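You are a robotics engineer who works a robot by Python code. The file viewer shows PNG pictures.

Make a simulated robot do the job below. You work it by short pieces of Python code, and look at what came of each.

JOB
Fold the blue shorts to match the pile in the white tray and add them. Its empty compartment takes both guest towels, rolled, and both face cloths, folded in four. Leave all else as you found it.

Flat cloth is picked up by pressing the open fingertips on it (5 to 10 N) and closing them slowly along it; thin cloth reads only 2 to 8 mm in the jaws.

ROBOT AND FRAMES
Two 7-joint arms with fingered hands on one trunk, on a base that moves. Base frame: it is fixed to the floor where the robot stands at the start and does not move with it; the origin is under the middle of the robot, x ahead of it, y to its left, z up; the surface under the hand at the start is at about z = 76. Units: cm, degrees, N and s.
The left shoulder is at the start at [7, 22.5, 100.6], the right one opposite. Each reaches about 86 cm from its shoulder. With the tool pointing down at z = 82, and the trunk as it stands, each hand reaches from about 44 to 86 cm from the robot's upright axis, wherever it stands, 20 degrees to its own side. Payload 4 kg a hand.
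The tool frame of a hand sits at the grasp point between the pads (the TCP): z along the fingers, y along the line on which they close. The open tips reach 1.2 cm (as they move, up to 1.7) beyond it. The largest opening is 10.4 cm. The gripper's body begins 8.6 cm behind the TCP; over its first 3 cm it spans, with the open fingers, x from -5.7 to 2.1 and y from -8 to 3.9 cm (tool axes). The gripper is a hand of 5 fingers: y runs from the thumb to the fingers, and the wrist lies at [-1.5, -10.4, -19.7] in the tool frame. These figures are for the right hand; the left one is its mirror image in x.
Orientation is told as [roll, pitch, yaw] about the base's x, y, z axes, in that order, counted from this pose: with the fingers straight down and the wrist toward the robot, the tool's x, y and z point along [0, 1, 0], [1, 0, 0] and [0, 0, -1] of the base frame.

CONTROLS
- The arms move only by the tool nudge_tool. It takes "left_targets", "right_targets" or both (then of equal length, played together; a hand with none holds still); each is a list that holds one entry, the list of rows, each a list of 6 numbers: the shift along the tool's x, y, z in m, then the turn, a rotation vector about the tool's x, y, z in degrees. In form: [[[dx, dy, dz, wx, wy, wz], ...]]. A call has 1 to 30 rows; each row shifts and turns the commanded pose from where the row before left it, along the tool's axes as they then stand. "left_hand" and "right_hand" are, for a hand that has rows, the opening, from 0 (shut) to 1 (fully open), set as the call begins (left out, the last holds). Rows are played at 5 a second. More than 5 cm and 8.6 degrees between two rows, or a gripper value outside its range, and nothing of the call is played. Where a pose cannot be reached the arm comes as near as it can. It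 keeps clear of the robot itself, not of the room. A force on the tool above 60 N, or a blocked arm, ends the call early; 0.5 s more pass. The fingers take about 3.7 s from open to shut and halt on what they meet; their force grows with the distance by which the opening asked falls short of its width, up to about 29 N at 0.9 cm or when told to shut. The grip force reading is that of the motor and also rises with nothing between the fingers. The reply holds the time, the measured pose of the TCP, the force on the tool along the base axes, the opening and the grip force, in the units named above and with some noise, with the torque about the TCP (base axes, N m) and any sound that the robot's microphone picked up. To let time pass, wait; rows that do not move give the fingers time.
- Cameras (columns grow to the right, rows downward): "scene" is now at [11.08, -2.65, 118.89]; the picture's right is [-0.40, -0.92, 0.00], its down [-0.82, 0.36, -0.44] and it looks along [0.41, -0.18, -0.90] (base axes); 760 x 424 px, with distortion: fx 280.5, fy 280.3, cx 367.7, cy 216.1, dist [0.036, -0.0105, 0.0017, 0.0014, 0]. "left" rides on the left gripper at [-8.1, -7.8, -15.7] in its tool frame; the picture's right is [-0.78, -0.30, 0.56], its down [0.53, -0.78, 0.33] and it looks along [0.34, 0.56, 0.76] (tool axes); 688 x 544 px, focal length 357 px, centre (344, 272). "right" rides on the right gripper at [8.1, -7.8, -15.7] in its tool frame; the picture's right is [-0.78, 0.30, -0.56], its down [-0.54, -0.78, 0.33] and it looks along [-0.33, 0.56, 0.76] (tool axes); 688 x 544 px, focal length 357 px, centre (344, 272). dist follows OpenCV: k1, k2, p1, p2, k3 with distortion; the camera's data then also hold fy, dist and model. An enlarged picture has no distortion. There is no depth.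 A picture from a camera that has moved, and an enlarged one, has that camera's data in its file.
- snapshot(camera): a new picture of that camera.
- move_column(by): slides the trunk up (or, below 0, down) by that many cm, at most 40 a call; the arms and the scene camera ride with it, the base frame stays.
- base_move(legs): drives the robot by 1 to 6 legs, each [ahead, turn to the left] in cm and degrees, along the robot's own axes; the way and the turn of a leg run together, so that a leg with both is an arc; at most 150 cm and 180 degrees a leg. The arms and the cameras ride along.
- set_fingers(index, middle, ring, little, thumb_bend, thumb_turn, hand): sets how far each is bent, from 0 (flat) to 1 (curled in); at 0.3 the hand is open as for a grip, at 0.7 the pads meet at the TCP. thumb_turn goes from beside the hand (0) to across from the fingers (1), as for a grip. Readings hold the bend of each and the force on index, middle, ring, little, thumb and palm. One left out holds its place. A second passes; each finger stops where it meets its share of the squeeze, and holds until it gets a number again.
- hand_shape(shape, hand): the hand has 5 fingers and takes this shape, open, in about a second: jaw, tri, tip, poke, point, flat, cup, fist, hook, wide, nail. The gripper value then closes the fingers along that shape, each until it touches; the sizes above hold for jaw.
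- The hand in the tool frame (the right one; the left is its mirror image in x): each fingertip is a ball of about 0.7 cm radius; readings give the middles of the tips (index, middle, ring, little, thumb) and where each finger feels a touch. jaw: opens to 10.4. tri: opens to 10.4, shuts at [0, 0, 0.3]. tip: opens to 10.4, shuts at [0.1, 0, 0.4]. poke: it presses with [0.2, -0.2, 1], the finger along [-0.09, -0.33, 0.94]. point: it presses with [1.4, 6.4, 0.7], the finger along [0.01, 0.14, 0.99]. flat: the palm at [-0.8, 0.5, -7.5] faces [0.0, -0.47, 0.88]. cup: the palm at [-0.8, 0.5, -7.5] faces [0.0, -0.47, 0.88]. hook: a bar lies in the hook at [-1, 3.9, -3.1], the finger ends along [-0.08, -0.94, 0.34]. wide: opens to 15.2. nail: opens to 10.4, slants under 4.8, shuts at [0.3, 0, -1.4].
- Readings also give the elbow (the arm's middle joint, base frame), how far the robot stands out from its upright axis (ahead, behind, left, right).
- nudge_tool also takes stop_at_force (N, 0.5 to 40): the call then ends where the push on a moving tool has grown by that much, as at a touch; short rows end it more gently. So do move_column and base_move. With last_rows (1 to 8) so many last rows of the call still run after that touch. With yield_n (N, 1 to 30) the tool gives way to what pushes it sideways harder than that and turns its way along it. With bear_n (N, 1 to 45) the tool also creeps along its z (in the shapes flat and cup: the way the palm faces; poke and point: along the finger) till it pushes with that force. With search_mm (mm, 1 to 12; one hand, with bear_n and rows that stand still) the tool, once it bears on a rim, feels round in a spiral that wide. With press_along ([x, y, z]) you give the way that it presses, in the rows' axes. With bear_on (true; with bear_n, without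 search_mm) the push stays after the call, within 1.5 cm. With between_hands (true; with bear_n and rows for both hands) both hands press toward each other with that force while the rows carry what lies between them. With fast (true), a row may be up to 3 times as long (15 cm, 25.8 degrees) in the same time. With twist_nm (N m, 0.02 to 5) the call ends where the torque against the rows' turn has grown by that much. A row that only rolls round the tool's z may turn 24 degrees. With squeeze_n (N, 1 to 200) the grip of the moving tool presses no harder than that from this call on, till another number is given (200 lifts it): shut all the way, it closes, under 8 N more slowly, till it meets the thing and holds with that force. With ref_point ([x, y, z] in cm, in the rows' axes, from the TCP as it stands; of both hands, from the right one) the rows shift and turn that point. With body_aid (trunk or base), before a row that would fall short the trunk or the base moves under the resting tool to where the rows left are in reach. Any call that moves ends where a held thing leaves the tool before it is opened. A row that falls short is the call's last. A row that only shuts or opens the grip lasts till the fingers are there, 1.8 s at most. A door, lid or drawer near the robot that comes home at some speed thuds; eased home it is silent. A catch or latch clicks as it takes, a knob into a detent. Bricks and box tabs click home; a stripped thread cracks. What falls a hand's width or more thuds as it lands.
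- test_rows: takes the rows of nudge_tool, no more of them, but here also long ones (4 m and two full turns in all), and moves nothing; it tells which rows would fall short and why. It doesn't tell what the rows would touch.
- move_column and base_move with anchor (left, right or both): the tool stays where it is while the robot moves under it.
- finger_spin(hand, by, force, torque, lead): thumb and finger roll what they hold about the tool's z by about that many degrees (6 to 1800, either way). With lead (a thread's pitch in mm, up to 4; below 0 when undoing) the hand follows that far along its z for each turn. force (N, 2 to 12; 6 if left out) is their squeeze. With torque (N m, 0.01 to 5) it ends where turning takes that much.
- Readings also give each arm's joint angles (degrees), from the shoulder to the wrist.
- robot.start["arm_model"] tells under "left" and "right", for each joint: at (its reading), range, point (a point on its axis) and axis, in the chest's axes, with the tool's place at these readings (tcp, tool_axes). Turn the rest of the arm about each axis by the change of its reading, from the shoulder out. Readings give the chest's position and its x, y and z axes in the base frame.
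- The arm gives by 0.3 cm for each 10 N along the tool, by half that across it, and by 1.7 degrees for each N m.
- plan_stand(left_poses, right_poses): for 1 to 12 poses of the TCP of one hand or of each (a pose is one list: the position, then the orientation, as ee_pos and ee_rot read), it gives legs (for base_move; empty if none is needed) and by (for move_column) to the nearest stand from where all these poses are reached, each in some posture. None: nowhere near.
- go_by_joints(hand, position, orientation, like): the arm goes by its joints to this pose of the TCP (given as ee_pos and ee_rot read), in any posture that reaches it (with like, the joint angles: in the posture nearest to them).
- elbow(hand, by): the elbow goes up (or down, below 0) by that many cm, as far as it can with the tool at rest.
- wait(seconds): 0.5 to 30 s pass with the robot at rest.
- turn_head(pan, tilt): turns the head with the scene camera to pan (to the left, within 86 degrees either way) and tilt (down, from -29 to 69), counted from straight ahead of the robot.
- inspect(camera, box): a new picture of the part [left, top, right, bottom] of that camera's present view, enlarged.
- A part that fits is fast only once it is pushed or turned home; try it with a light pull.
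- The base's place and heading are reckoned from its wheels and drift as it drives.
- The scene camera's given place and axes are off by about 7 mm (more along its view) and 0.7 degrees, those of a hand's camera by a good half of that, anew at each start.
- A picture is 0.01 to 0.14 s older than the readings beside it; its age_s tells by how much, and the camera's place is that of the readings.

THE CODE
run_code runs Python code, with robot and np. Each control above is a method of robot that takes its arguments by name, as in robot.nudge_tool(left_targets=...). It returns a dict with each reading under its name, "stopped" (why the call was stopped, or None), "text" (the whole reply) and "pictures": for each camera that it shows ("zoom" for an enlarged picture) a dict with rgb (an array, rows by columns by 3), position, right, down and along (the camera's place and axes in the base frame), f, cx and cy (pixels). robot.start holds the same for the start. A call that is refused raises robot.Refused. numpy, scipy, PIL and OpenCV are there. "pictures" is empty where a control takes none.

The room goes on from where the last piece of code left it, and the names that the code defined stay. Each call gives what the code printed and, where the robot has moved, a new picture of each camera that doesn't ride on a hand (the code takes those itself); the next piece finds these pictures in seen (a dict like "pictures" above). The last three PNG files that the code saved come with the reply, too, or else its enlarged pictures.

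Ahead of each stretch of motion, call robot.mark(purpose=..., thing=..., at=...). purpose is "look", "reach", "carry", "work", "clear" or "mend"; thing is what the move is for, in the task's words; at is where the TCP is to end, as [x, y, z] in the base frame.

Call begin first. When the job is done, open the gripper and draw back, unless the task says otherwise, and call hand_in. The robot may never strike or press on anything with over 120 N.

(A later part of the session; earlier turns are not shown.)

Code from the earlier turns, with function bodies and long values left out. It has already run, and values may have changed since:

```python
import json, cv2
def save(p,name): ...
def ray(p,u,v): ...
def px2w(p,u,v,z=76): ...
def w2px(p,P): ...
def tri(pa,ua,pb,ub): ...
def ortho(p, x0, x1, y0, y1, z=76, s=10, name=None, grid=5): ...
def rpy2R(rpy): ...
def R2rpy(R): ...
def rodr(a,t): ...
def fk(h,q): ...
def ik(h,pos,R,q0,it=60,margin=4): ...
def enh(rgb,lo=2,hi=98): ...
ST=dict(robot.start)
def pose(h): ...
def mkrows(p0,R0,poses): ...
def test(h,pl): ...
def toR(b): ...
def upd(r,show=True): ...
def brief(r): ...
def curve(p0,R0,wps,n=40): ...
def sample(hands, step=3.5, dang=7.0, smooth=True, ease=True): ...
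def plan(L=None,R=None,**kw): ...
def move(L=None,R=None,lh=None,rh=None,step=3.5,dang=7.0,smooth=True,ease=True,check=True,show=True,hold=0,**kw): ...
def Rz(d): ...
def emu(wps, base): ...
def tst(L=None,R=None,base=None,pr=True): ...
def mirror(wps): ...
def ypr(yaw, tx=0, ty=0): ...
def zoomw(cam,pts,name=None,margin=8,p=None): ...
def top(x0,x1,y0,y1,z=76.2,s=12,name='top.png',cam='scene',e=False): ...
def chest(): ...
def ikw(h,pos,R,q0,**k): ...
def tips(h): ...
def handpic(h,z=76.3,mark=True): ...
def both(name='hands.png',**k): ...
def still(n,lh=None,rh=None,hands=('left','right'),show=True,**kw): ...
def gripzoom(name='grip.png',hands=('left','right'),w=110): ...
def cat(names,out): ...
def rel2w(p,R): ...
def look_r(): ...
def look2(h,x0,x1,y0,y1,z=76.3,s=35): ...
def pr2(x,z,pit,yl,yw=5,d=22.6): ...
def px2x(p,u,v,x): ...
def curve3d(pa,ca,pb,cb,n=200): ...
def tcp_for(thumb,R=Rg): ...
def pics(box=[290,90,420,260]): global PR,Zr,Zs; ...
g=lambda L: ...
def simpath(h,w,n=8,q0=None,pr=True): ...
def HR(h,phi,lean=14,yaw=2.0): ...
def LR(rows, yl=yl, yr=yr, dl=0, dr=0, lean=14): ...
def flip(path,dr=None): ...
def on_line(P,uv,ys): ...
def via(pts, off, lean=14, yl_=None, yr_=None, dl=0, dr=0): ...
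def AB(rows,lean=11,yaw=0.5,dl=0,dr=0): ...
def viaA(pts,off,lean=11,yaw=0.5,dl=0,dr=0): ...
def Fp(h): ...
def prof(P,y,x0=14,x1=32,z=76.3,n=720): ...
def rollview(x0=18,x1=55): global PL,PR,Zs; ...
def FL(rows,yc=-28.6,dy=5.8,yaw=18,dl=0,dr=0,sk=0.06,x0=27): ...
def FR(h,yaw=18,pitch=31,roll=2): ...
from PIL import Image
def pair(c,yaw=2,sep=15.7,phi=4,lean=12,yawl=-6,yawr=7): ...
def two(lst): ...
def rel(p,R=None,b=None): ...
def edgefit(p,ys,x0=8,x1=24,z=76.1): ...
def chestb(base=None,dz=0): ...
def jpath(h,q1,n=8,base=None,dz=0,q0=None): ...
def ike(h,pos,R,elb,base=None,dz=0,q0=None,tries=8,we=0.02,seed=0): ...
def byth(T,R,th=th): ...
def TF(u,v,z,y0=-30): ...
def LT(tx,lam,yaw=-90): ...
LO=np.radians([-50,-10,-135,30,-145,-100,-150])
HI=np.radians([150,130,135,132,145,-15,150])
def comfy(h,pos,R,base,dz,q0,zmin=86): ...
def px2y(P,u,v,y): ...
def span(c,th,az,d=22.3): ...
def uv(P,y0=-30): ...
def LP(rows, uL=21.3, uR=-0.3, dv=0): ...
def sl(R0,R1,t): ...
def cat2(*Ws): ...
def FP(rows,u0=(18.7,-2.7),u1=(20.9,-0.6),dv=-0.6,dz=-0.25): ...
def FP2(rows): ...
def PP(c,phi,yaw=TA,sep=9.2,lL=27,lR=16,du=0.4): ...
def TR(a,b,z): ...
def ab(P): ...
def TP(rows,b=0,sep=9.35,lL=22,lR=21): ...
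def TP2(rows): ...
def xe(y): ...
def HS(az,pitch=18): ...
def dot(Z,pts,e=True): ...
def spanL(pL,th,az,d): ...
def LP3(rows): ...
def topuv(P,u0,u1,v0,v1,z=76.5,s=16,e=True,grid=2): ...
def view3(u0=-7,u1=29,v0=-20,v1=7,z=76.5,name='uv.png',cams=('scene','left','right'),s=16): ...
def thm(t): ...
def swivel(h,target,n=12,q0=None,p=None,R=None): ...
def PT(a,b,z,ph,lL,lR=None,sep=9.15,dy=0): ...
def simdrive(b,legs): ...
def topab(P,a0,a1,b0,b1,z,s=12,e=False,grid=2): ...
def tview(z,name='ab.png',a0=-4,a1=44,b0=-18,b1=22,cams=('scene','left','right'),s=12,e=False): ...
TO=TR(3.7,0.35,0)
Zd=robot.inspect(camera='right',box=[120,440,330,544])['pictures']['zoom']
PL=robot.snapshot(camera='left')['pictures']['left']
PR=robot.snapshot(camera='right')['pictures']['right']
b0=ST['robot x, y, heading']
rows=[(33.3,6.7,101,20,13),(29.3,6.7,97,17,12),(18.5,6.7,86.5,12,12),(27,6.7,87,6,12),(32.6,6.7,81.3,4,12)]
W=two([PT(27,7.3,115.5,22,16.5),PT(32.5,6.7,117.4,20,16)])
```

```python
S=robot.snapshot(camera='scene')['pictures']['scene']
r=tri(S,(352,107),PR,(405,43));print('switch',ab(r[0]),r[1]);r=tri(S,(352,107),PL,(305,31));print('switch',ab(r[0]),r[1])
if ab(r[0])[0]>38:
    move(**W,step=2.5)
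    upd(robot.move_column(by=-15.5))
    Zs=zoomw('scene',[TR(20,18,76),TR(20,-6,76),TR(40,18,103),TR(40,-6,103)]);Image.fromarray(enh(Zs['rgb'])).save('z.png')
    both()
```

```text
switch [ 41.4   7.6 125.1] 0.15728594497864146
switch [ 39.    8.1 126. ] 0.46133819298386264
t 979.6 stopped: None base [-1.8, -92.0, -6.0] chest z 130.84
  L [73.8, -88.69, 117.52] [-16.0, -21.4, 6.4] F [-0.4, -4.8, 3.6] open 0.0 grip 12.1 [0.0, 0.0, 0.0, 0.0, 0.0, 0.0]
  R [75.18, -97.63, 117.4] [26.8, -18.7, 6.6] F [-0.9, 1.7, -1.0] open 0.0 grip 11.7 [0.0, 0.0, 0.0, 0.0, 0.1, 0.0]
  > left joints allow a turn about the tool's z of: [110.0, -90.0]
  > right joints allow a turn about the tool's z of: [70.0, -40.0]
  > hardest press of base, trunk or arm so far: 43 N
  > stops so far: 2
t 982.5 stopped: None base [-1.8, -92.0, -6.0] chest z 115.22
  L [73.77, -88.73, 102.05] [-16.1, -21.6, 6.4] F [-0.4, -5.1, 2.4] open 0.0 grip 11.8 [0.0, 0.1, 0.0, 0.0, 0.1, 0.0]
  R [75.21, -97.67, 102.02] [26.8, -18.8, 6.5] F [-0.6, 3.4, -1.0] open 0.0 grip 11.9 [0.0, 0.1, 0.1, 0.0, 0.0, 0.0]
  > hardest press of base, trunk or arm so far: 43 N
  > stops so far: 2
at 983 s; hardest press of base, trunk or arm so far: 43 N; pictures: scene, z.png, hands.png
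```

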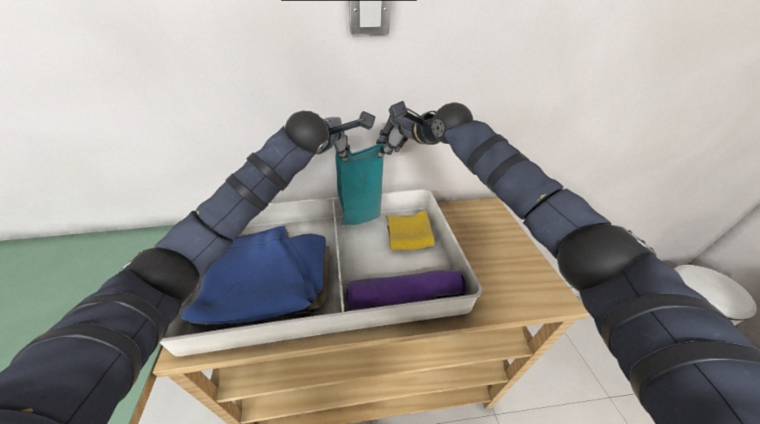

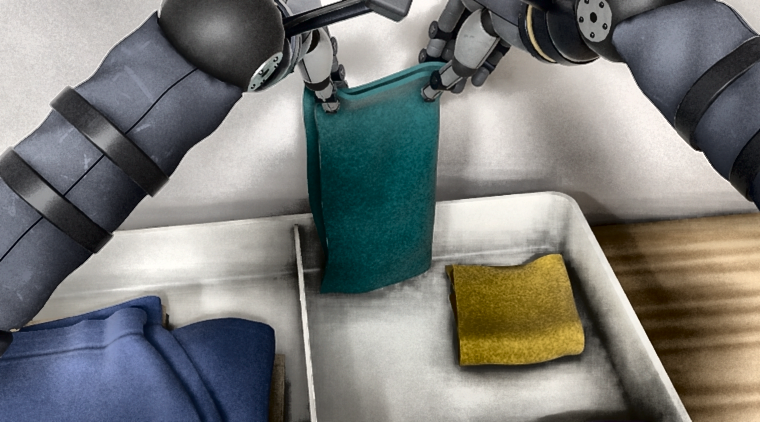

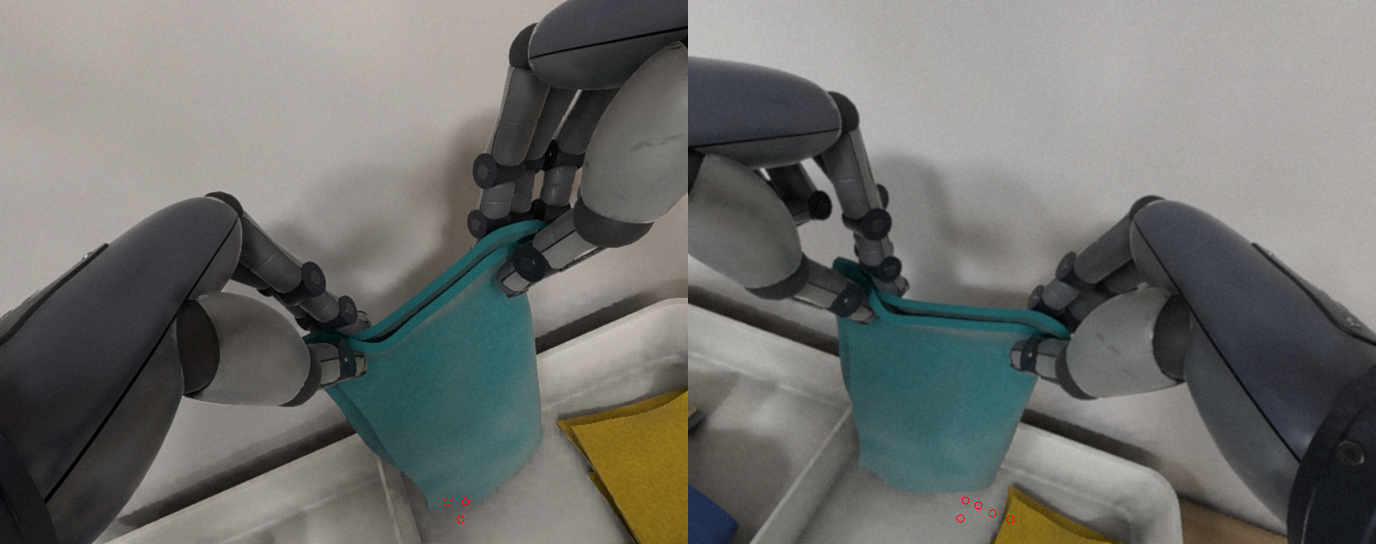

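```python
PL=robot.snapshot(camera='left')['pictures']['left'];PR=robot.snapshot(camera='right')['pictures']['right']
for n,s,a,b in [('tail left',(320,293),(429,511),(171,466)),('tail right',(431,270),(538,452),(303,489)),('yellow far left',(446,266),(558,421),(325,486))]:
    r1=tri(Zs,s,PL,a);r2=tri(Zs,s,PR,b);print(n,ab(r1[0]),r1[1].round(1),ab(r2[0]),r2[1].round(1))
r1=tri(Zs,(296,226),PL,(375,452));r2=tri(Zs,(296,226),PR,(160,408));print('divider top far',ab(r1[0]),r1[1],ab(r2[0]),r2[1])
Zd=robot.inspect(camera='left',box=[350,400,560,544])['pictures']['zoom'];Image.fromarray(enh(Zd['rgb'])).save('z2.png')
```

```text
tail left [32.  13.3 78.2] 0.5 [32.1 13.1 78. ] 0.2
tail right [33.1  1.7 78.7] 1.5 [34.7  0.6 77.3] 0.0
yellow far left [36.1 -1.3 76.4] 0.2 [36.  -1.4 76.4] 0.1
divider top far [35.1 15.1 85.1] 0.6389975836414223 [33.3 14.6 86.1] 0.5778678449112447
at 983 s; hardest press of base, trunk or arm so far: 43 N; pictures: z2.png
```

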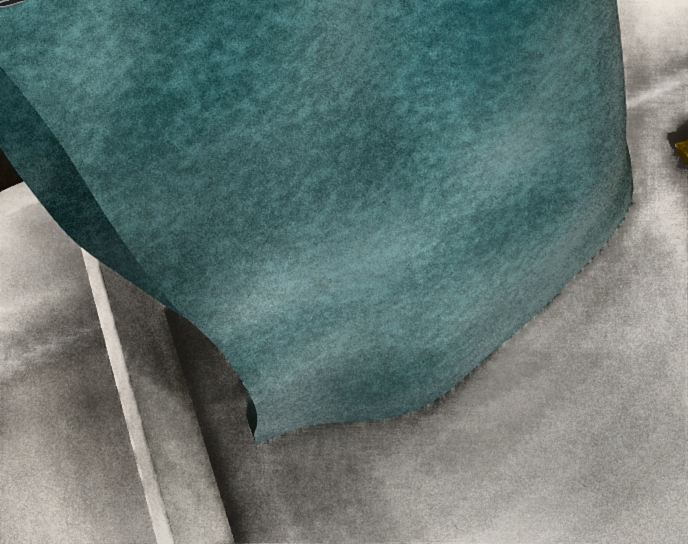

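```python
robot.mark(purpose='work',thing='teal face cloth (second fold, in the tray)',at=TR(30.3,11.3,81.3).round(1).tolist())
W=two([PT(34.0,6.8,101.0,20,16),PT(32.8,6.8,99.7,19,16),PT(29.3,6.8,97.0,17,16),PT(24.5,6.8,92.5,14,16)])
move(**W,step=1.6)
Zs=zoomw('scene',[TR(16,18,76),TR(16,-6,76),TR(38,18,92),TR(38,-6,92)]);Image.fromarray(enh(Zs['rgb'])).save('z.png')
both()
```

```text
t 985.3 stopped: None base [-1.8, -92.0, -6.0] chest z 115.22
  L [65.83, -89.44, 92.47] [-16.2, -15.7, 6.1] F [-0.9, -4.4, 5.7] open 0.0 grip 11.9 [0.0, 0.1, 0.0, 0.1, 0.1, 0.1]
  R [67.24, -98.41, 92.46] [27.1, -12.4, 6.0] F [-1.1, 3.7, -1.2] open 0.0 grip 11.8 [0.0, 0.0, 0.1, 0.1, 0.0, 0.0]
  > left joints allow a turn about the tool's z of: [160.0, -90.0]
  > right joints allow a turn about the tool's z of: [110.0, -70.0]
  > hardest press of base, trunk or arm so far: 43 N
  > stops so far: 2
at 986 s; hardest press of base, trunk or arm so far: 43 N; pictures: scene, z.png, hands.png
```

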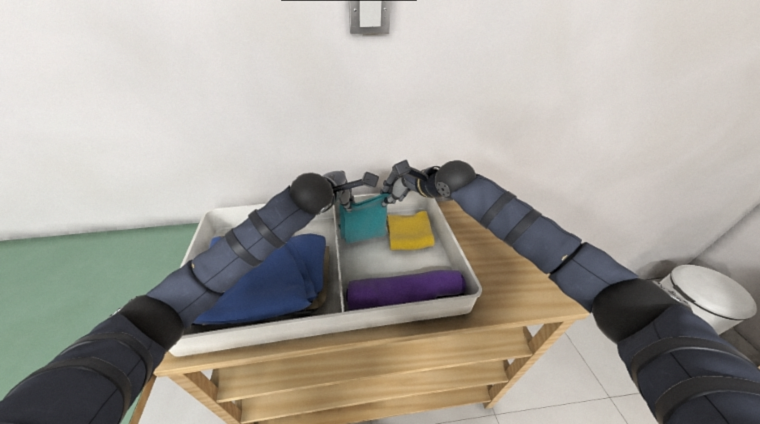

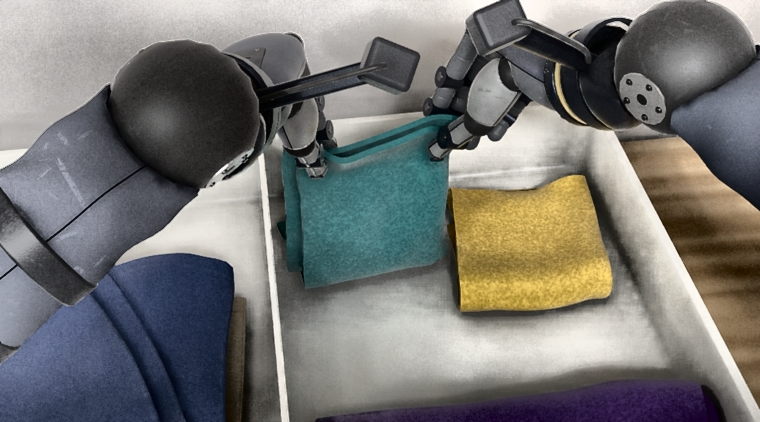

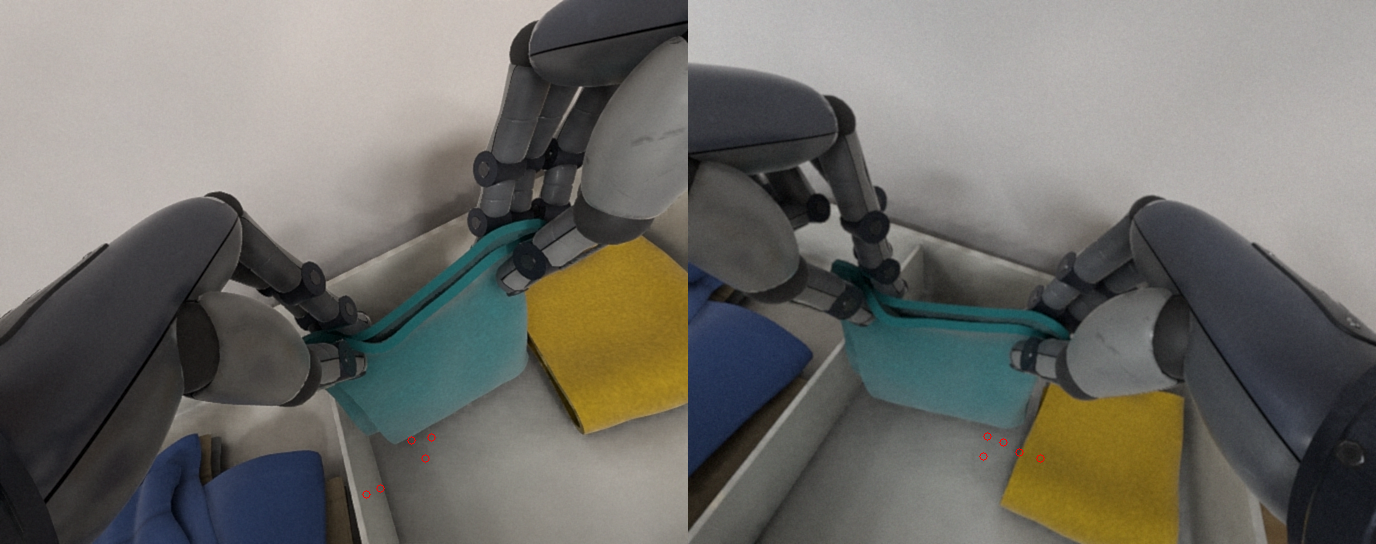

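```python
W=two([PT(21,6.7,89.3,12,16),PT(18.2,6.6,86.4,10,16)])
move(**W,step=1.6)
Zs=zoomw('scene',[TR(12,18,76),TR(12,-6,76),TR(38,18,86),TR(38,-6,86)]);Image.fromarray(enh(Zs['rgb'])).save('z.png')
both()
tview(77.2,'floor.png',a0=12,a1=40,b0=-6,b1=18,s=16,e=True)
```

```text
t 987.4 stopped: None base [-1.8, -92.0, -6.0] chest z 115.22
  L [59.65, -90.33, 86.37] [-16.1, -11.5, 6.3] F [1.5, -6.3, 3.6] open 0.0 grip 12.0 [0.0, 0.1, 0.0, 0.0, 0.0, 0.0]
  R [60.97, -99.35, 86.33] [26.9, -8.3, 6.4] F [0.4, 4.1, -0.4] open 0.0 grip 11.6 [0.0, 0.1, 0.0, 0.0, 0.0, 0.1]
  > left joints allow a turn about the tool's z of: [220.0, -60.0]
  > right joints allow a turn about the tool's z of: [140.0, -20.0]
  > hardest press of base, trunk or arm so far: 43 N
  > stops so far: 2
at 987 s; hardest press of base, trunk or arm so far: 43 N; pictures: scene, z.png, hands.png, floor.png
```

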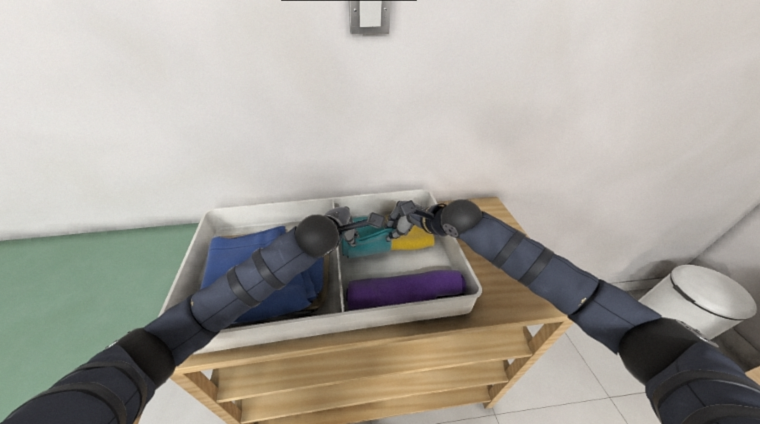

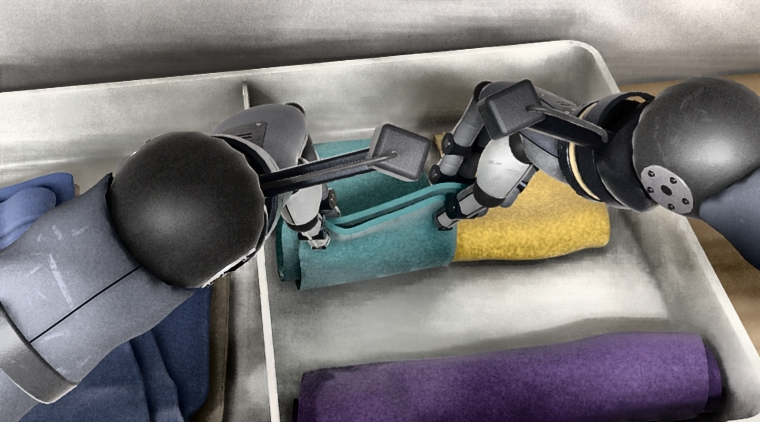

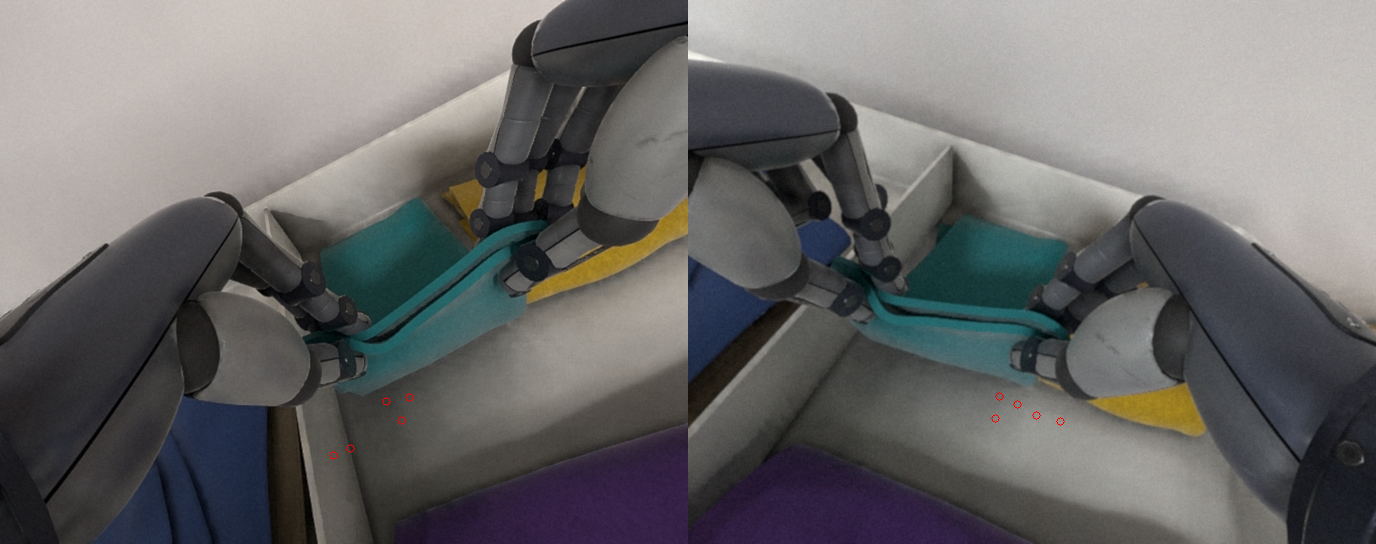

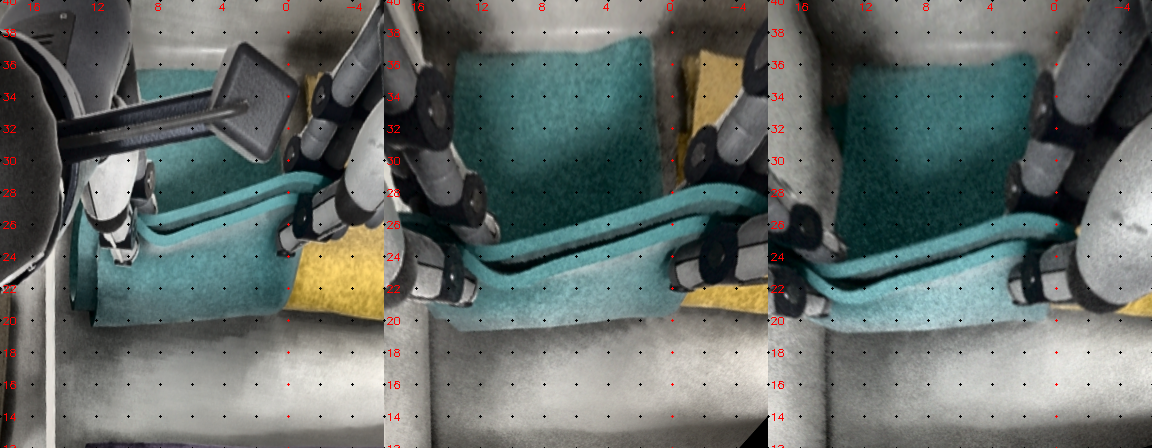

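```python
PR=robot.snapshot(camera='right')['pictures']['right']
Zd=robot.inspect(camera='right',box=[40,130,240,340])['pictures']['zoom'];Image.fromarray(enh(Zd['rgb'])).save('z2.png')
pL,RL=pose('left')
def hit(P,q,x):
    o=RL.T@(np.array(P['position'])-pL);d=RL.T@ray(P,*q);return (o+d*(x-o[0])/d[0]).round(1)
print('ring knuckle',hit(PR,(131,206),1.8),'lowest',hit(PR,(118,222),2.5),'index dip',hit(PR,(201,272),-1.6))
PL=robot.snapshot(camera='left')['pictures']['left'];S=Zs
r=tri(Zs,(245,84),PR,(263,147));print('divider top',ab(r[0]),r[1]);r=tri(Zs,(245,84),PL,(267,210));print('divider top',ab(r[0]),r[1])
```

```text
ring knuckle [ 1.8  1.8 -3.8] lowest [ 2.5  1.1 -3.2] index dip [-1.6  0.5 -1. ]
divider top [36.6 14.8 83.8] 0.15765744205906912
divider top [33.4 14.8 86.3] 0.12173890965981306
at 987 s; hardest press of base, trunk or arm so far: 43 N; pictures: z2.png
```

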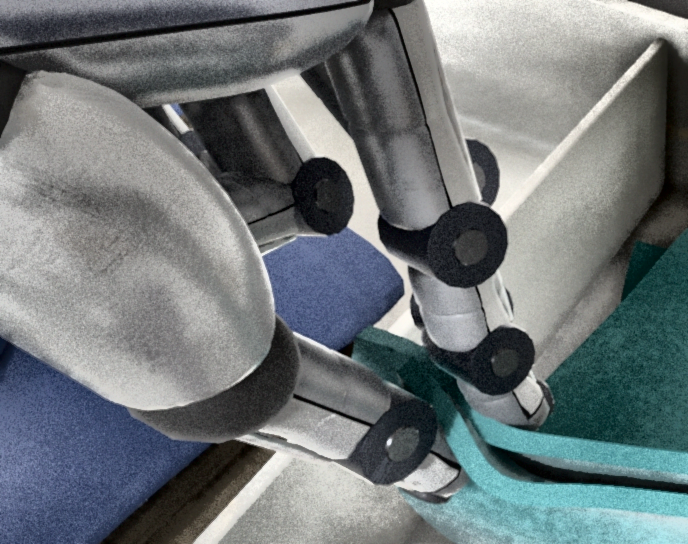

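```python
W=two([PT(21.7,6.7,87.3,9,15.5),PT(25.8,6.7,86.4,8,15),PT(29,6.7,84.3,8,14.5),PT(30.8,6.7,82.3,8,14.5)])
simpath('right',W['R']);s=tst(**W)
if 'every row' in s:
    move(**W,step=1.3)
    Zs=zoomw('scene',[TR(12,18,76),TR(12,-6,76),TR(38,18,86),TR(38,-6,86)]);Image.fromarray(enh(Zs['rgb'])).save('z.png')
    both()
```

```text
[ 58.8  23.5 -62.1  78.4  53.  -45.6  43.6] 0.01 elbow [  28.4 -129.2  100. ]
[ 62.1  16.8 -62.1  63.4  60.4 -42.8  33.7] 0.02 elbow [  30.6 -125.7  101. ]
[ 63.6   9.6 -60.8  47.2  67.9 -38.8  20.8] 0.0 elbow [  32.  -121.8  101.5]
[ 64.9   3.1 -58.   32.8  74.4 -36.3   8. ] 0.01 elbow [  32.9 -118.2  102.2]
every row is in reach
t 990.5 stopped: None base [-1.8, -92.0, -6.0] chest z 115.24
  L [72.08, -88.79, 82.3] [-14.3, -9.3, 6.4] F [-1.6, -4.4, 3.1] open 0.0 grip 11.7 [0.0, 0.1, 0.0, 0.1, 0.0, 0.0]
  R [73.48, -97.78, 82.36] [28.6, -6.5, 6.4] F [-1.5, 3.4, -0.6] open 0.0 grip 12.3 [0.0, 0.1, 0.0, 0.0, 0.0, 0.0]
  > left joints allow a turn about the tool's z of: [90.0, -70.0]
  > right joints allow a turn about the tool's z of: [50.0, 0.0]
  > hardest press of base, trunk or arm so far: 43 N
  > stops so far: 2
at 990 s; hardest press of base, trunk or arm so far: 43 N; pictures: scene, z.png, hands.png
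```

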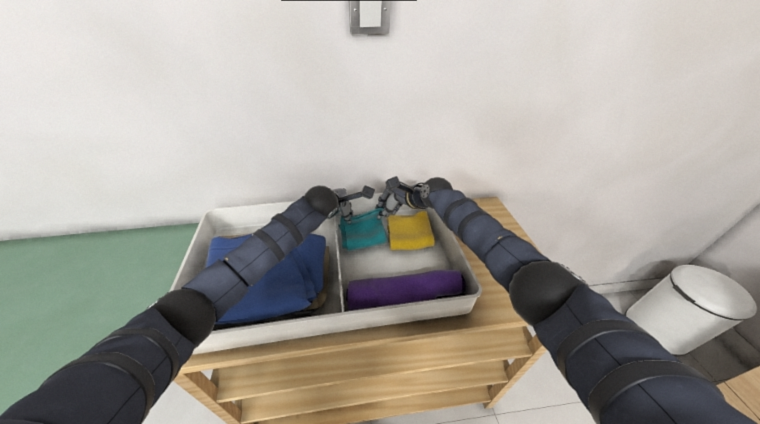

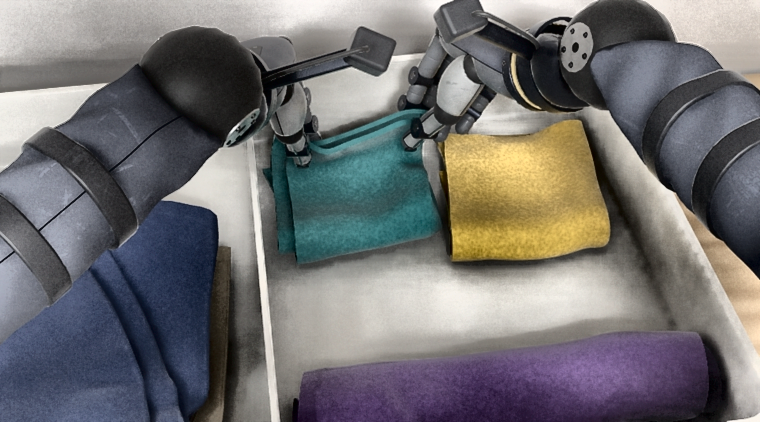

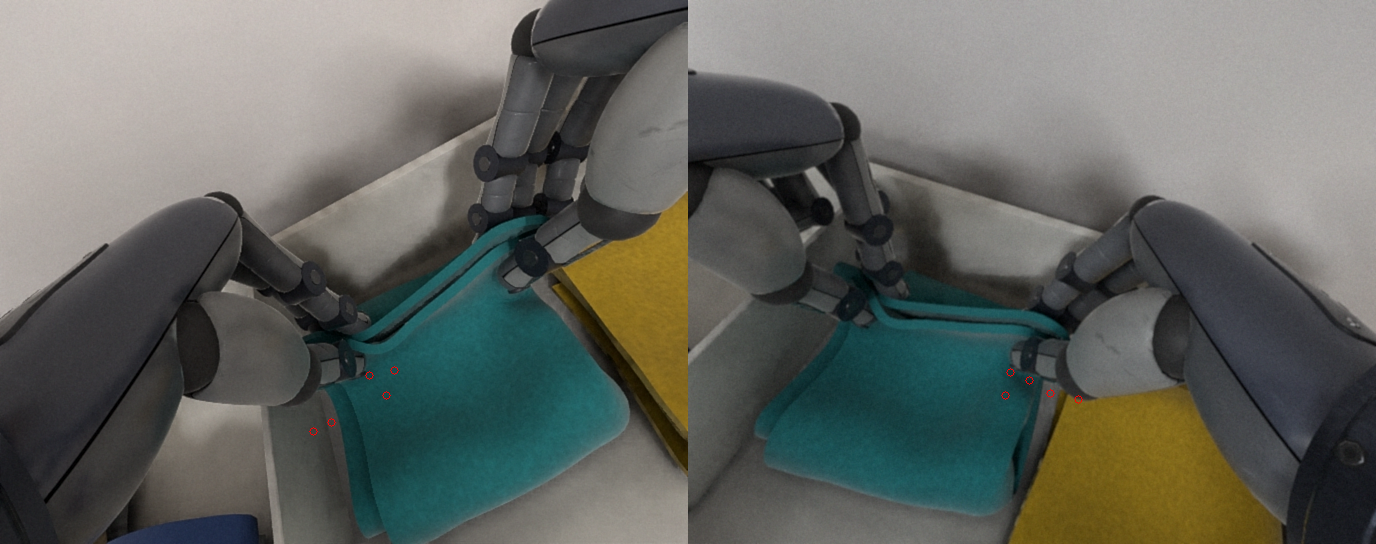

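```python
tview(77.6,'floor.png',a0=14,a1=40,b0=-8,b1=18,s=16,e=True)
PL=robot.snapshot(camera='left')['pictures']['left'];PR=robot.snapshot(camera='right')['pictures']['right']
print(ab(px2w(PL,400,286,77.5)),ab(px2w(PL,450,268,77.8)),ab(px2w(PR,260,280,77.5)))
```

```text
[35.9  7.7 77.5] [35.2  4.1 77.8] [36.1  9.5 77.5]
at 990 s; hardest press of base, trunk or arm so far: 43 N; pictures: floor.png
```

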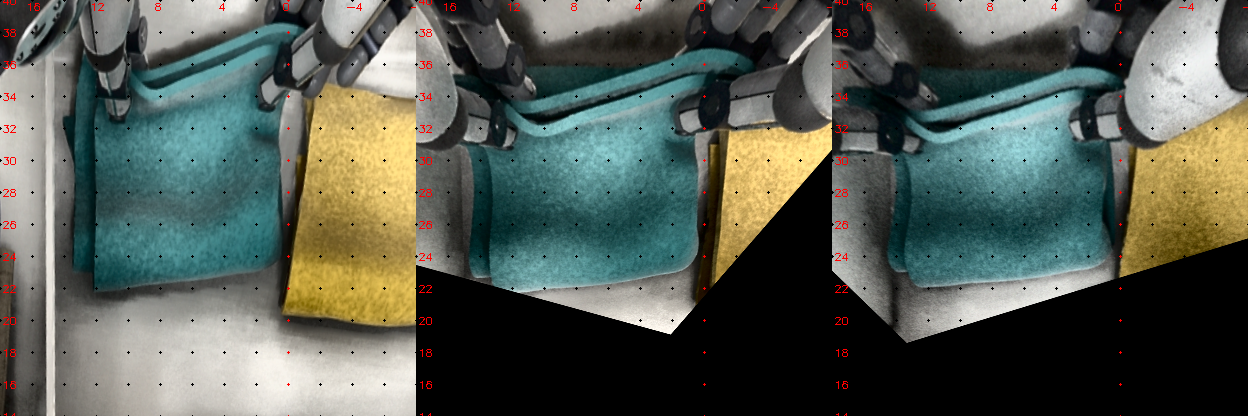

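```python
a=PT(30.6,6.8,82.25,8,14.5);b=PT(29.8,6.8,81.3,8,14.5)
move(L=[a[0]],R=[b[1]],step=0.5,show=False)
robot.mark(purpose='clear',thing='teal face cloth (let go in the tray)',at=TR(27,12,93).round(1).tolist())
still(4,lh=0.2,rh=0.2,show=False)
W=two([PT(31.2,6.8,84.8,8,14.5),PT(29.5,6.8,89,9,15,sep=11),PT(24,6.8,95,10,16,sep=17)])
move(**W,step=2.0)
tview(77.6,'floor.png',a0=14,a1=40,b0=-16,b1=18,s=14,e=True)
both()
```

```text
t 996.1 stopped: None base [-1.8, -92.0, -6.0] chest z 115.23
  L [64.85, -85.56, 95.04] [-15.8, -11.8, 6.4] F [-1.7, -1.4, 2.9] open 2.06 grip 0.1 [0.1, 0.0, 0.1, 0.1, 0.0, 0.0]
  R [67.2, -102.36, 95.02] [27.1, -8.6, 6.1] F [0.7, -0.4, -0.5] open 2.18 grip 0.0 [0.0, 0.0, 0.0, 0.0, 0.0, 0.0]
  > left joints allow a turn about the tool's z of: [190.0, -60.0]
  > right joints allow a turn about the tool's z of: [100.0, -70.0]
  > hardest press of base, trunk or arm so far: 43 N
  > stops so far: 2
at 996 s; hardest press of base, trunk or arm so far: 43 N; pictures: scene, floor.png, hands.png
```

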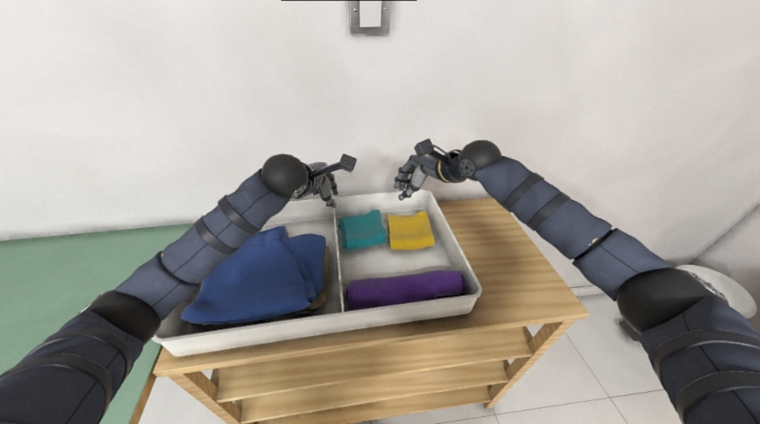

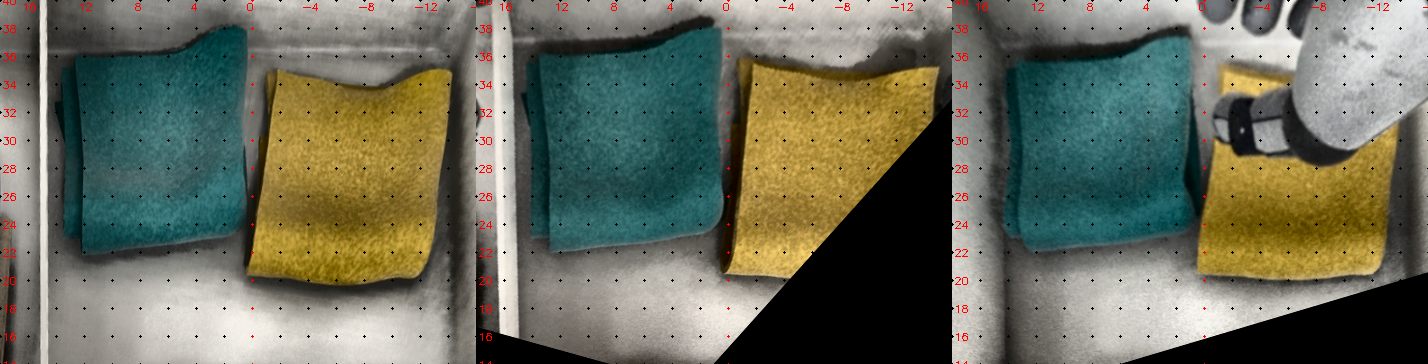

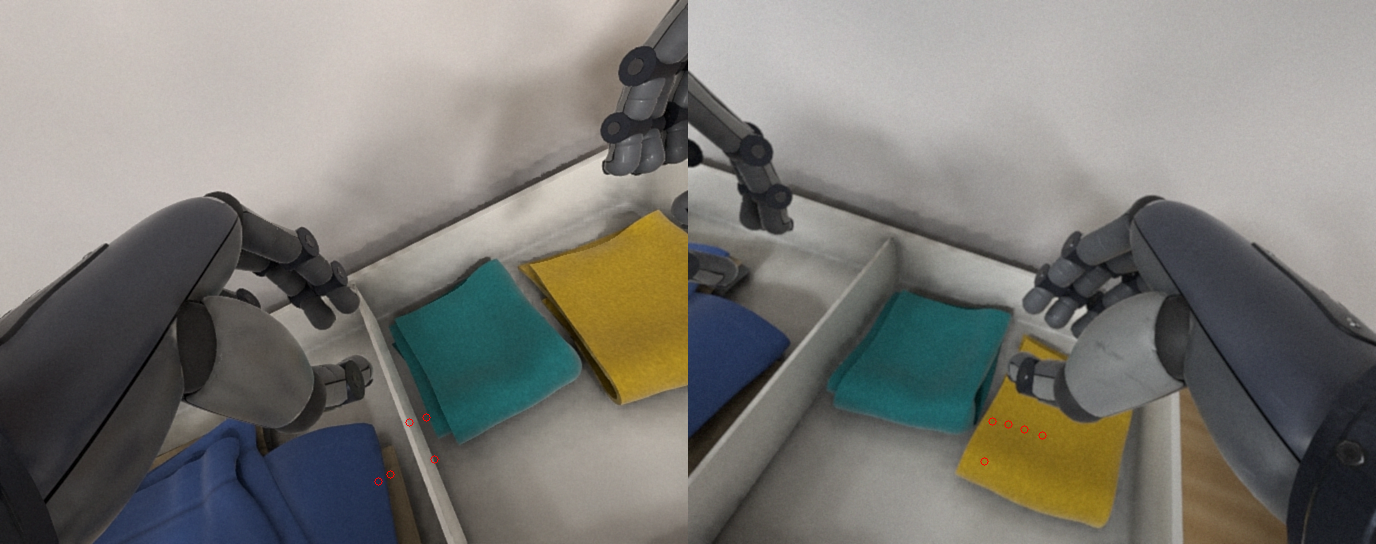

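```python
simdrive(ST['robot x, y, heading'],[[0,-60],[-81,-10],[3,58],[17,13]])
print(ST['stands out'],ST['left_elbow'],ST['right_elbow'],ST['trunk travel left (down, up)'])
robot.mark(purpose='reach',thing='orange guest towel (in the bin)',at=[39,48,79])
r=upd(robot.base_move(legs=[[0,-60],[-81,-10],[3,58],[17,13]]))
if not r['stopped']:
    upd(robot.turn_head(pan=50,tilt=42),False)
print(ST['left_elbow'],ST['right_elbow'])
```

```text
-1.8 -92.0 -66.0
-28.1 -15.5 -76.0
-26.2 -17.6 -18.0
-9.6 -21.0 -5.0
[76.0, 27.0, 45.0, 43.0] [33.0, -57.9, 98.2] [29.8, -130.5, 104.4] [-64.8, 29.2]
t 1007.2 stopped: None base [-6.47, -21.04, -4.2] chest z 115.23
  L [60.33, -13.11, 95.12] [-15.8, -11.7, 8.0] F [-1.4, -2.6, 3.6] open 2.06 grip 0.0 [0.0, 0.0, 0.0, 0.0, 0.1, 0.0]
  R [63.14, -29.83, 95.05] [27.0, -8.6, 7.7] F [0.5, 0.4, -0.1] open 2.18 grip 0.1 [0.1, 0.0, 0.1, 0.0, 0.0, 0.0]
  > hardest press of base, trunk or arm so far: 43 N
  > stops so far: 2
[27.8, 13.6, 98.2] [26.6, -58.9, 104.4]
at 1009 s; hardest press of base, trunk or arm so far: 43 N; pictures: scene
```

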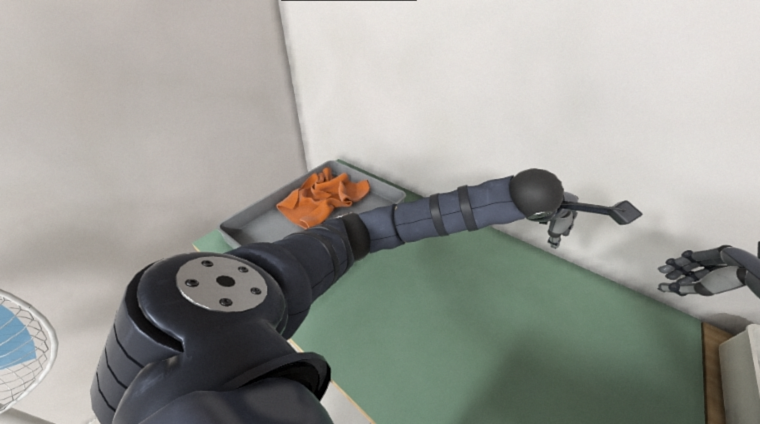

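```python
Zo=robot.inspect(camera='scene',box=[262,158,386,236])['pictures']['zoom']
Image.fromarray(cv2.resize(enh(Zo['rgb']),None,fx=1.8,fy=1.8,interpolation=cv2.INTER_CUBIC)).save('z.png');print(Zo['rgb'].shape,Zo['position'])
Zb=robot.inspect(camera='scene',box=[180,140,430,280])['pictures']['zoom']
ortho(Zb,8,76,10,70,z=77,s=12,name='top.png')
S=robot.snapshot(camera='scene')['pictures']['scene']
for q in [(290,341),(330,384),(375,422),(193,243),(702,320),(707,420),(333,160),(500,228)]: print(q,px2w(S,*q,76.1).round(1))
```

```text
(422, 760, 3) [  5.1  -15.13 136.52]
(290, 341) [12.2 16.  76.1]
(330, 384) [13.2  3.6 76.1]
(375, 422) [15.1 -6.6 76.1]
(193, 243) [ 7.8 59.9 76.1]
(702, 320) [ 81.2 -43.7  76.1]
(707, 420) [ 57.3 -46.4  76.1]
(333, 160) [66.  67.9 76.1]
(500, 228) [77.1  1.  76.1]
at 1009 s; hardest press of base, trunk or arm so far: 43 N; pictures: z.png, top.png
```

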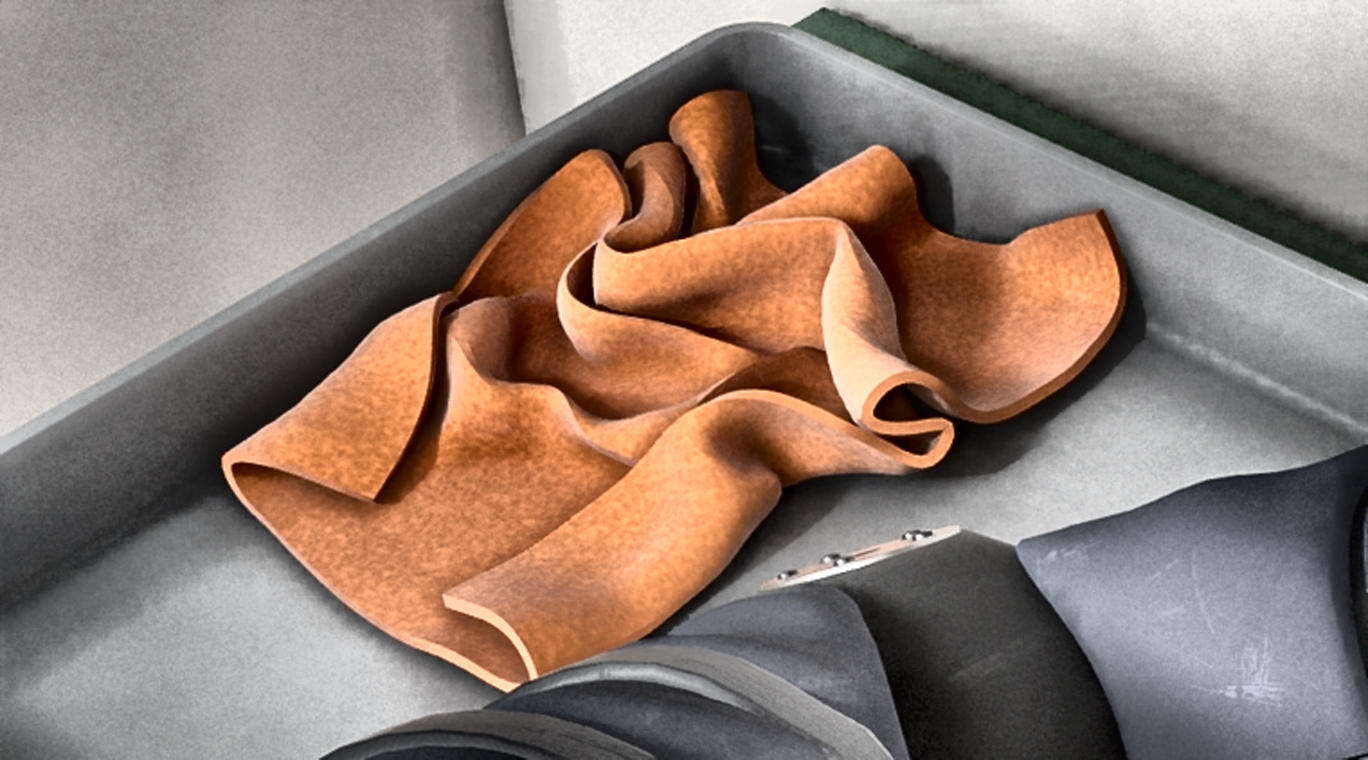

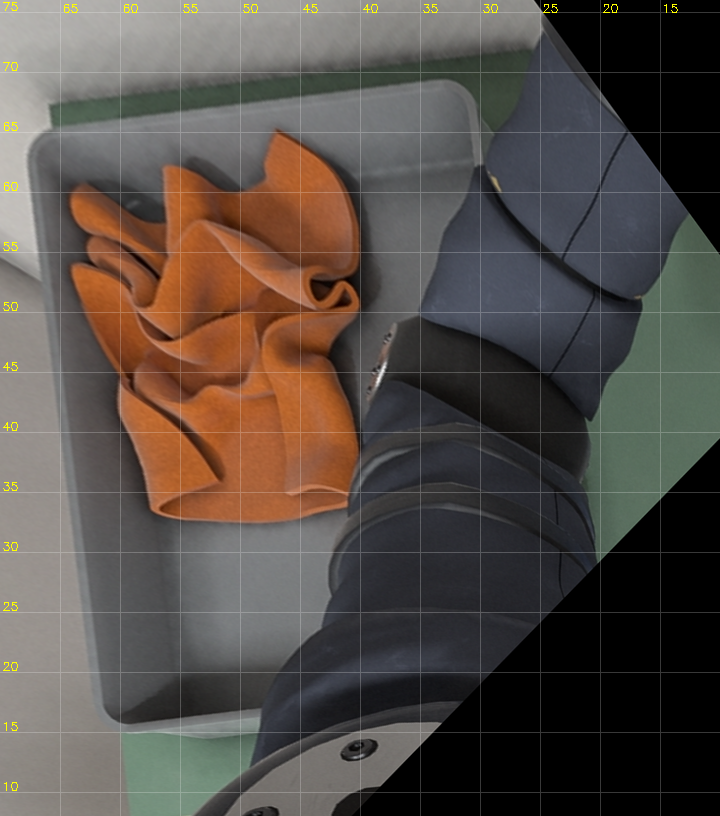

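```python
for z in (77,78,79,80): print(z,'C2',px2w(Zo,445/1.8,600/1.8,z).round(1),'C1',px2w(Zo,375/1.8,498/1.8,z).round(1))
Rl=HR('left',25,8,5)
WL=[([52,8,96],HR('left',14,14,8)),([38,32,94],HR('left',20,10,8)),([30,43,88],Rl),([35,43,79],HR('left',28,6,0))]
simpath('left',WL);tst(L=WL)
for p,R in WL[2:]: print('wrist',(p+R@[1.5,-10.4,-19.7]).round(1),'cam',(p+R@[-8.1,-7.8,-15.7]).round(1))
for q in [(221,226),(236,243),(333,160),(400,190)]: print('rim',px2w(S,*q,82.7).round(1))
```

```text
77 C2 [34.9 45.9 77. ] C1 [36.1 51.8 77. ]
78 C2 [34.4 44.9 78. ] C1 [35.5 50.7 78. ]
79 C2 [33.9 43.9 79. ] C1 [35.  49.6 79. ]
80 C2 [33.4 42.8 80. ] C1 [34.5 48.4 80. ]
[ 28.9  68.9 -25.1 118.7  44.5 -60.4  57.1] 0.0 elbow [ 12.5  30.5 105. ]
[ 47.2 118.1 -79.3 111.8  13.8   3.4  93.9] 0.0 elbow [ -5.1  31.4 124.9]
[  75.9  119.6 -111.7   90.1   12.9   27.5   77.3] 0.0 elbow [ -9.6  31.4 118.1]
[  96.1  103.6 -143.    73.8   37.5   35.5   51.5] 0.02 elbow [ -1.4  33.5 112.9]
every row is in reach
wrist [ 12.1  45.7 101.1] cam [16.4 36.  99.8]
wrist [16.7 46.6 91.3] cam [20.4 36.6 89.9]
rim [15.2 52.9 82.7]
rim [15.3 44.  82.7]
rim [59.3 58.8 82.7]
rim [63.  29.4 82.7]
at 1009 s; hardest press of base, trunk or arm so far: 43 N; pictures: scene
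```

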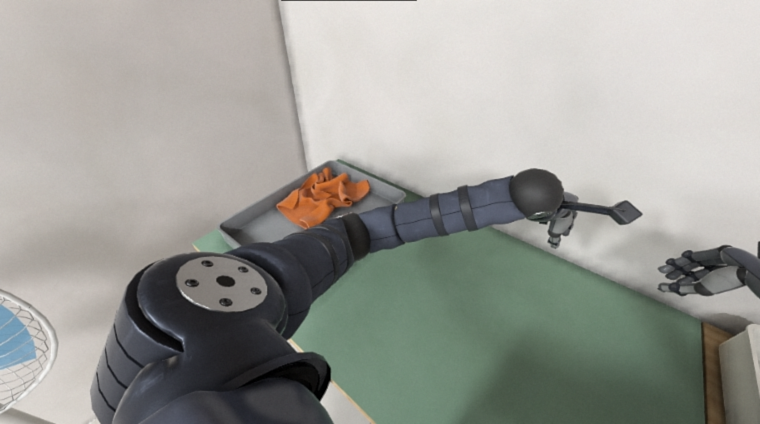

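```python
print(np.degrees(LO).round(),np.degrees(HI).round())
b0=ST['robot x, y, heading'];q0=[40,50,-40,100,0,-60,60]
for base in (b0,[b0[0],b0[1],12],[b0[0],b0[1],25]):
  for dz in (0,8):
    for yaw in (0,15,30):
        out=[]
        for ph,ln in ((30,0),(30,12),(20,5)):
            r=comfy('left',[35.5,43,78.8],HR('left',ph,ln,yaw),base,dz,q0,zmin=90);out.append((float(r[0]),r[1].astype(int).tolist(),r[2].astype(int).tolist()))
        print(base[2],dz,yaw,out)
```

```text
[ -50.  -10. -135.   30. -145. -100. -150.] [150. 130. 135. 132. 145. -15. 150.]
-4.2 0 0 [(41.0, [121, 119, -145, 81, -3, 21, 71], [-7, 31, 106]), (60.0, [127, 116, -150, 70, -7, 36, 82], [-5, 31, 106]), (44.0, [102, 107, -138, 78, 4, 23, 79], [-3, 33, 112])]
-4.2 0 15 [(16.0, [115, 119, -145, 92, -80, -8, 156], [-8, 31, 107]), (36.0, [124, 122, -145, 82, -5, 17, 83], [-8, 30, 105]), (22.0, [105, 112, -137, 88, 4, 4, 83], [-5, 33, 111])]
-4.2 0 30 [(0.0, [70, 101, -124, 98, -43, -39, 150], [0, 34, 116]), (13.0, [119, 122, -146, 92, -66, -9, 152], [-9, 30, 106]), (-2.0, [93, 108, -133, 96, -23, -17, 124], [-4, 33, 113])]
-4.2 8 0 [(47.0, [-39, 58, 15, 67, 0, 26, 61], [-5, 30, 109]), (66.0, [-31, 62, 5, 55, 0, 42, 71], [-1, 30, 109]), (47.0, [-41, 69, 7, 66, 0, 26, 74], [-1, 32, 113])]
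-4.2 8 15 [(29.0, [-48, 68, 5, 79, -90, -24, 171], [-3, 32, 114]), (64.0, [6, 84, -77, 70, -90, -48, 203], [6, 33, 118]), (26.0, [-46, 63, 16, 76, 1, 7, 77], [-4, 31, 112])]
-4.2 8 30 [(-0.0, [-46, 74, -5, 85, -53, -37, 150], [0, 33, 115]), (21.0, [-42, 52, 18, 81, -85, -9, 161], [-7, 28, 107]), (0.0, [-50, 68, 12, 84, -38, -15, 130], [-3, 32, 114])]
12 0 0 [(35.0, [0, 74, -25, 78, 0, 16, 71], [-9, 34, 106]), (54.0, [16, 74, -43, 67, 0, 32, 80], [-6, 34, 106]), (-11.0, [8, 72, -25, 72, 134, -27, -63], [-7, 34, 105])]
12 0 15 [(2.0, [11, 80, -46, 87, -66, -14, 151], [-8, 35, 109]), (30.0, [-6, 72, -17, 79, 0, 11, 81], [-10, 33, 104]), (-1.0, [-5, 70, -11, 84, 83, -16, -8], [-9, 33, 103])]
12 0 30 [(-13.0, [-3, 73, -25, 94, -20, -28, 103], [-9, 33, 105]), (0.0, [-4, 76, -28, 88, -49, -15, 141], [-9, 34, 106]), (-5.0, [12, 79, -41, 92, 8, -20, 87], [-8, 35, 108])]
12 8 0 [(42.0, [7, 63, -32, 64, 0, 21, 62], [-6, 31, 108]), (62.0, [20, 63, -47, 51, 0, 37, 73], [-3, 32, 108]), (43.0, [31, 70, -66, 62, 0, 22, 78], [-3, 34, 112])]
12 8 15 [(14.0, [5, 66, -37, 75, -85, -12, 158], [-7, 32, 109]), (62.0, [64, 69, -126, 68, -90, -38, 200], [1, 34, 116]), (21.0, [16, 70, -47, 72, 0, 3, 81], [-5, 33, 111])]
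12 8 30 [(-1.0, [-7, 47, -5, 81, -14, -16, 68], [-10, 26, 101]), (7.0, [-2, 61, -25, 76, -74, -10, 153], [-8, 31, 107]), (-1.0, [4, 64, -29, 80, 4, -16, 75], [-7, 32, 108])]
25 0 0 [(34.0, [51, 63, -77, 70, 0, 15, 73], [-9, 34, 105]), (54.0, [56, 59, -84, 58, 0, 31, 83], [-7, 34, 105]), (39.0, [76, 60, -110, 66, 0, 19, 89], [-5, 35, 110])]
25 0 15 [(0.0, [20, 52, -28, 80, 61, -15, -6], [-12, 29, 96]), (29.0, [45, 63, -69, 72, 0, 10, 83], [-10, 33, 104]), (-12.0, [29, 54, -34, 76, 74, -27, -12], [-10, 31, 98])]
25 0 30 [(-11.0, [24, 55, -39, 87, -1, -26, 66], [-12, 30, 97]), (0.0, [18, 51, -25, 81, 41, -15, 25], [-12, 28, 95]), (-12.0, [36, 59, -51, 84, 29, -27, 49], [-10, 32, 101])]
25 8 0 [(42.0, [40, 52, -67, 55, 0, 21, 65], [-7, 31, 107]), (64.0, [47, 49, -76, 41, 0, 38, 75], [-3, 31, 108]), (45.0, [58, 52, -94, 52, 0, 23, 81], [-3, 33, 112])]
25 8 15 [(-7.0, [15, 32, -6, 66, 80, -22, -52], [-8, 22, 97]), (37.0, [35, 52, -60, 57, 0, 17, 74], [-7, 31, 106]), (-2.0, [31, 49, -45, 63, 95, -17, -33], [-8, 30, 105])]
25 8 30 [(-2.0, [18, 43, -32, 74, -12, -17, 66], [-10, 26, 100]), (0.0, [14, 34, -11, 67, 74, -15, -29], [-9, 23, 97]), (-2.0, [33, 52, -54, 71, 18, -17, 58], [-8, 30, 106])]
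at 1009 s; hardest press of base, trunk or arm so far: 43 N; pictures: none, as the robot has not moved
```

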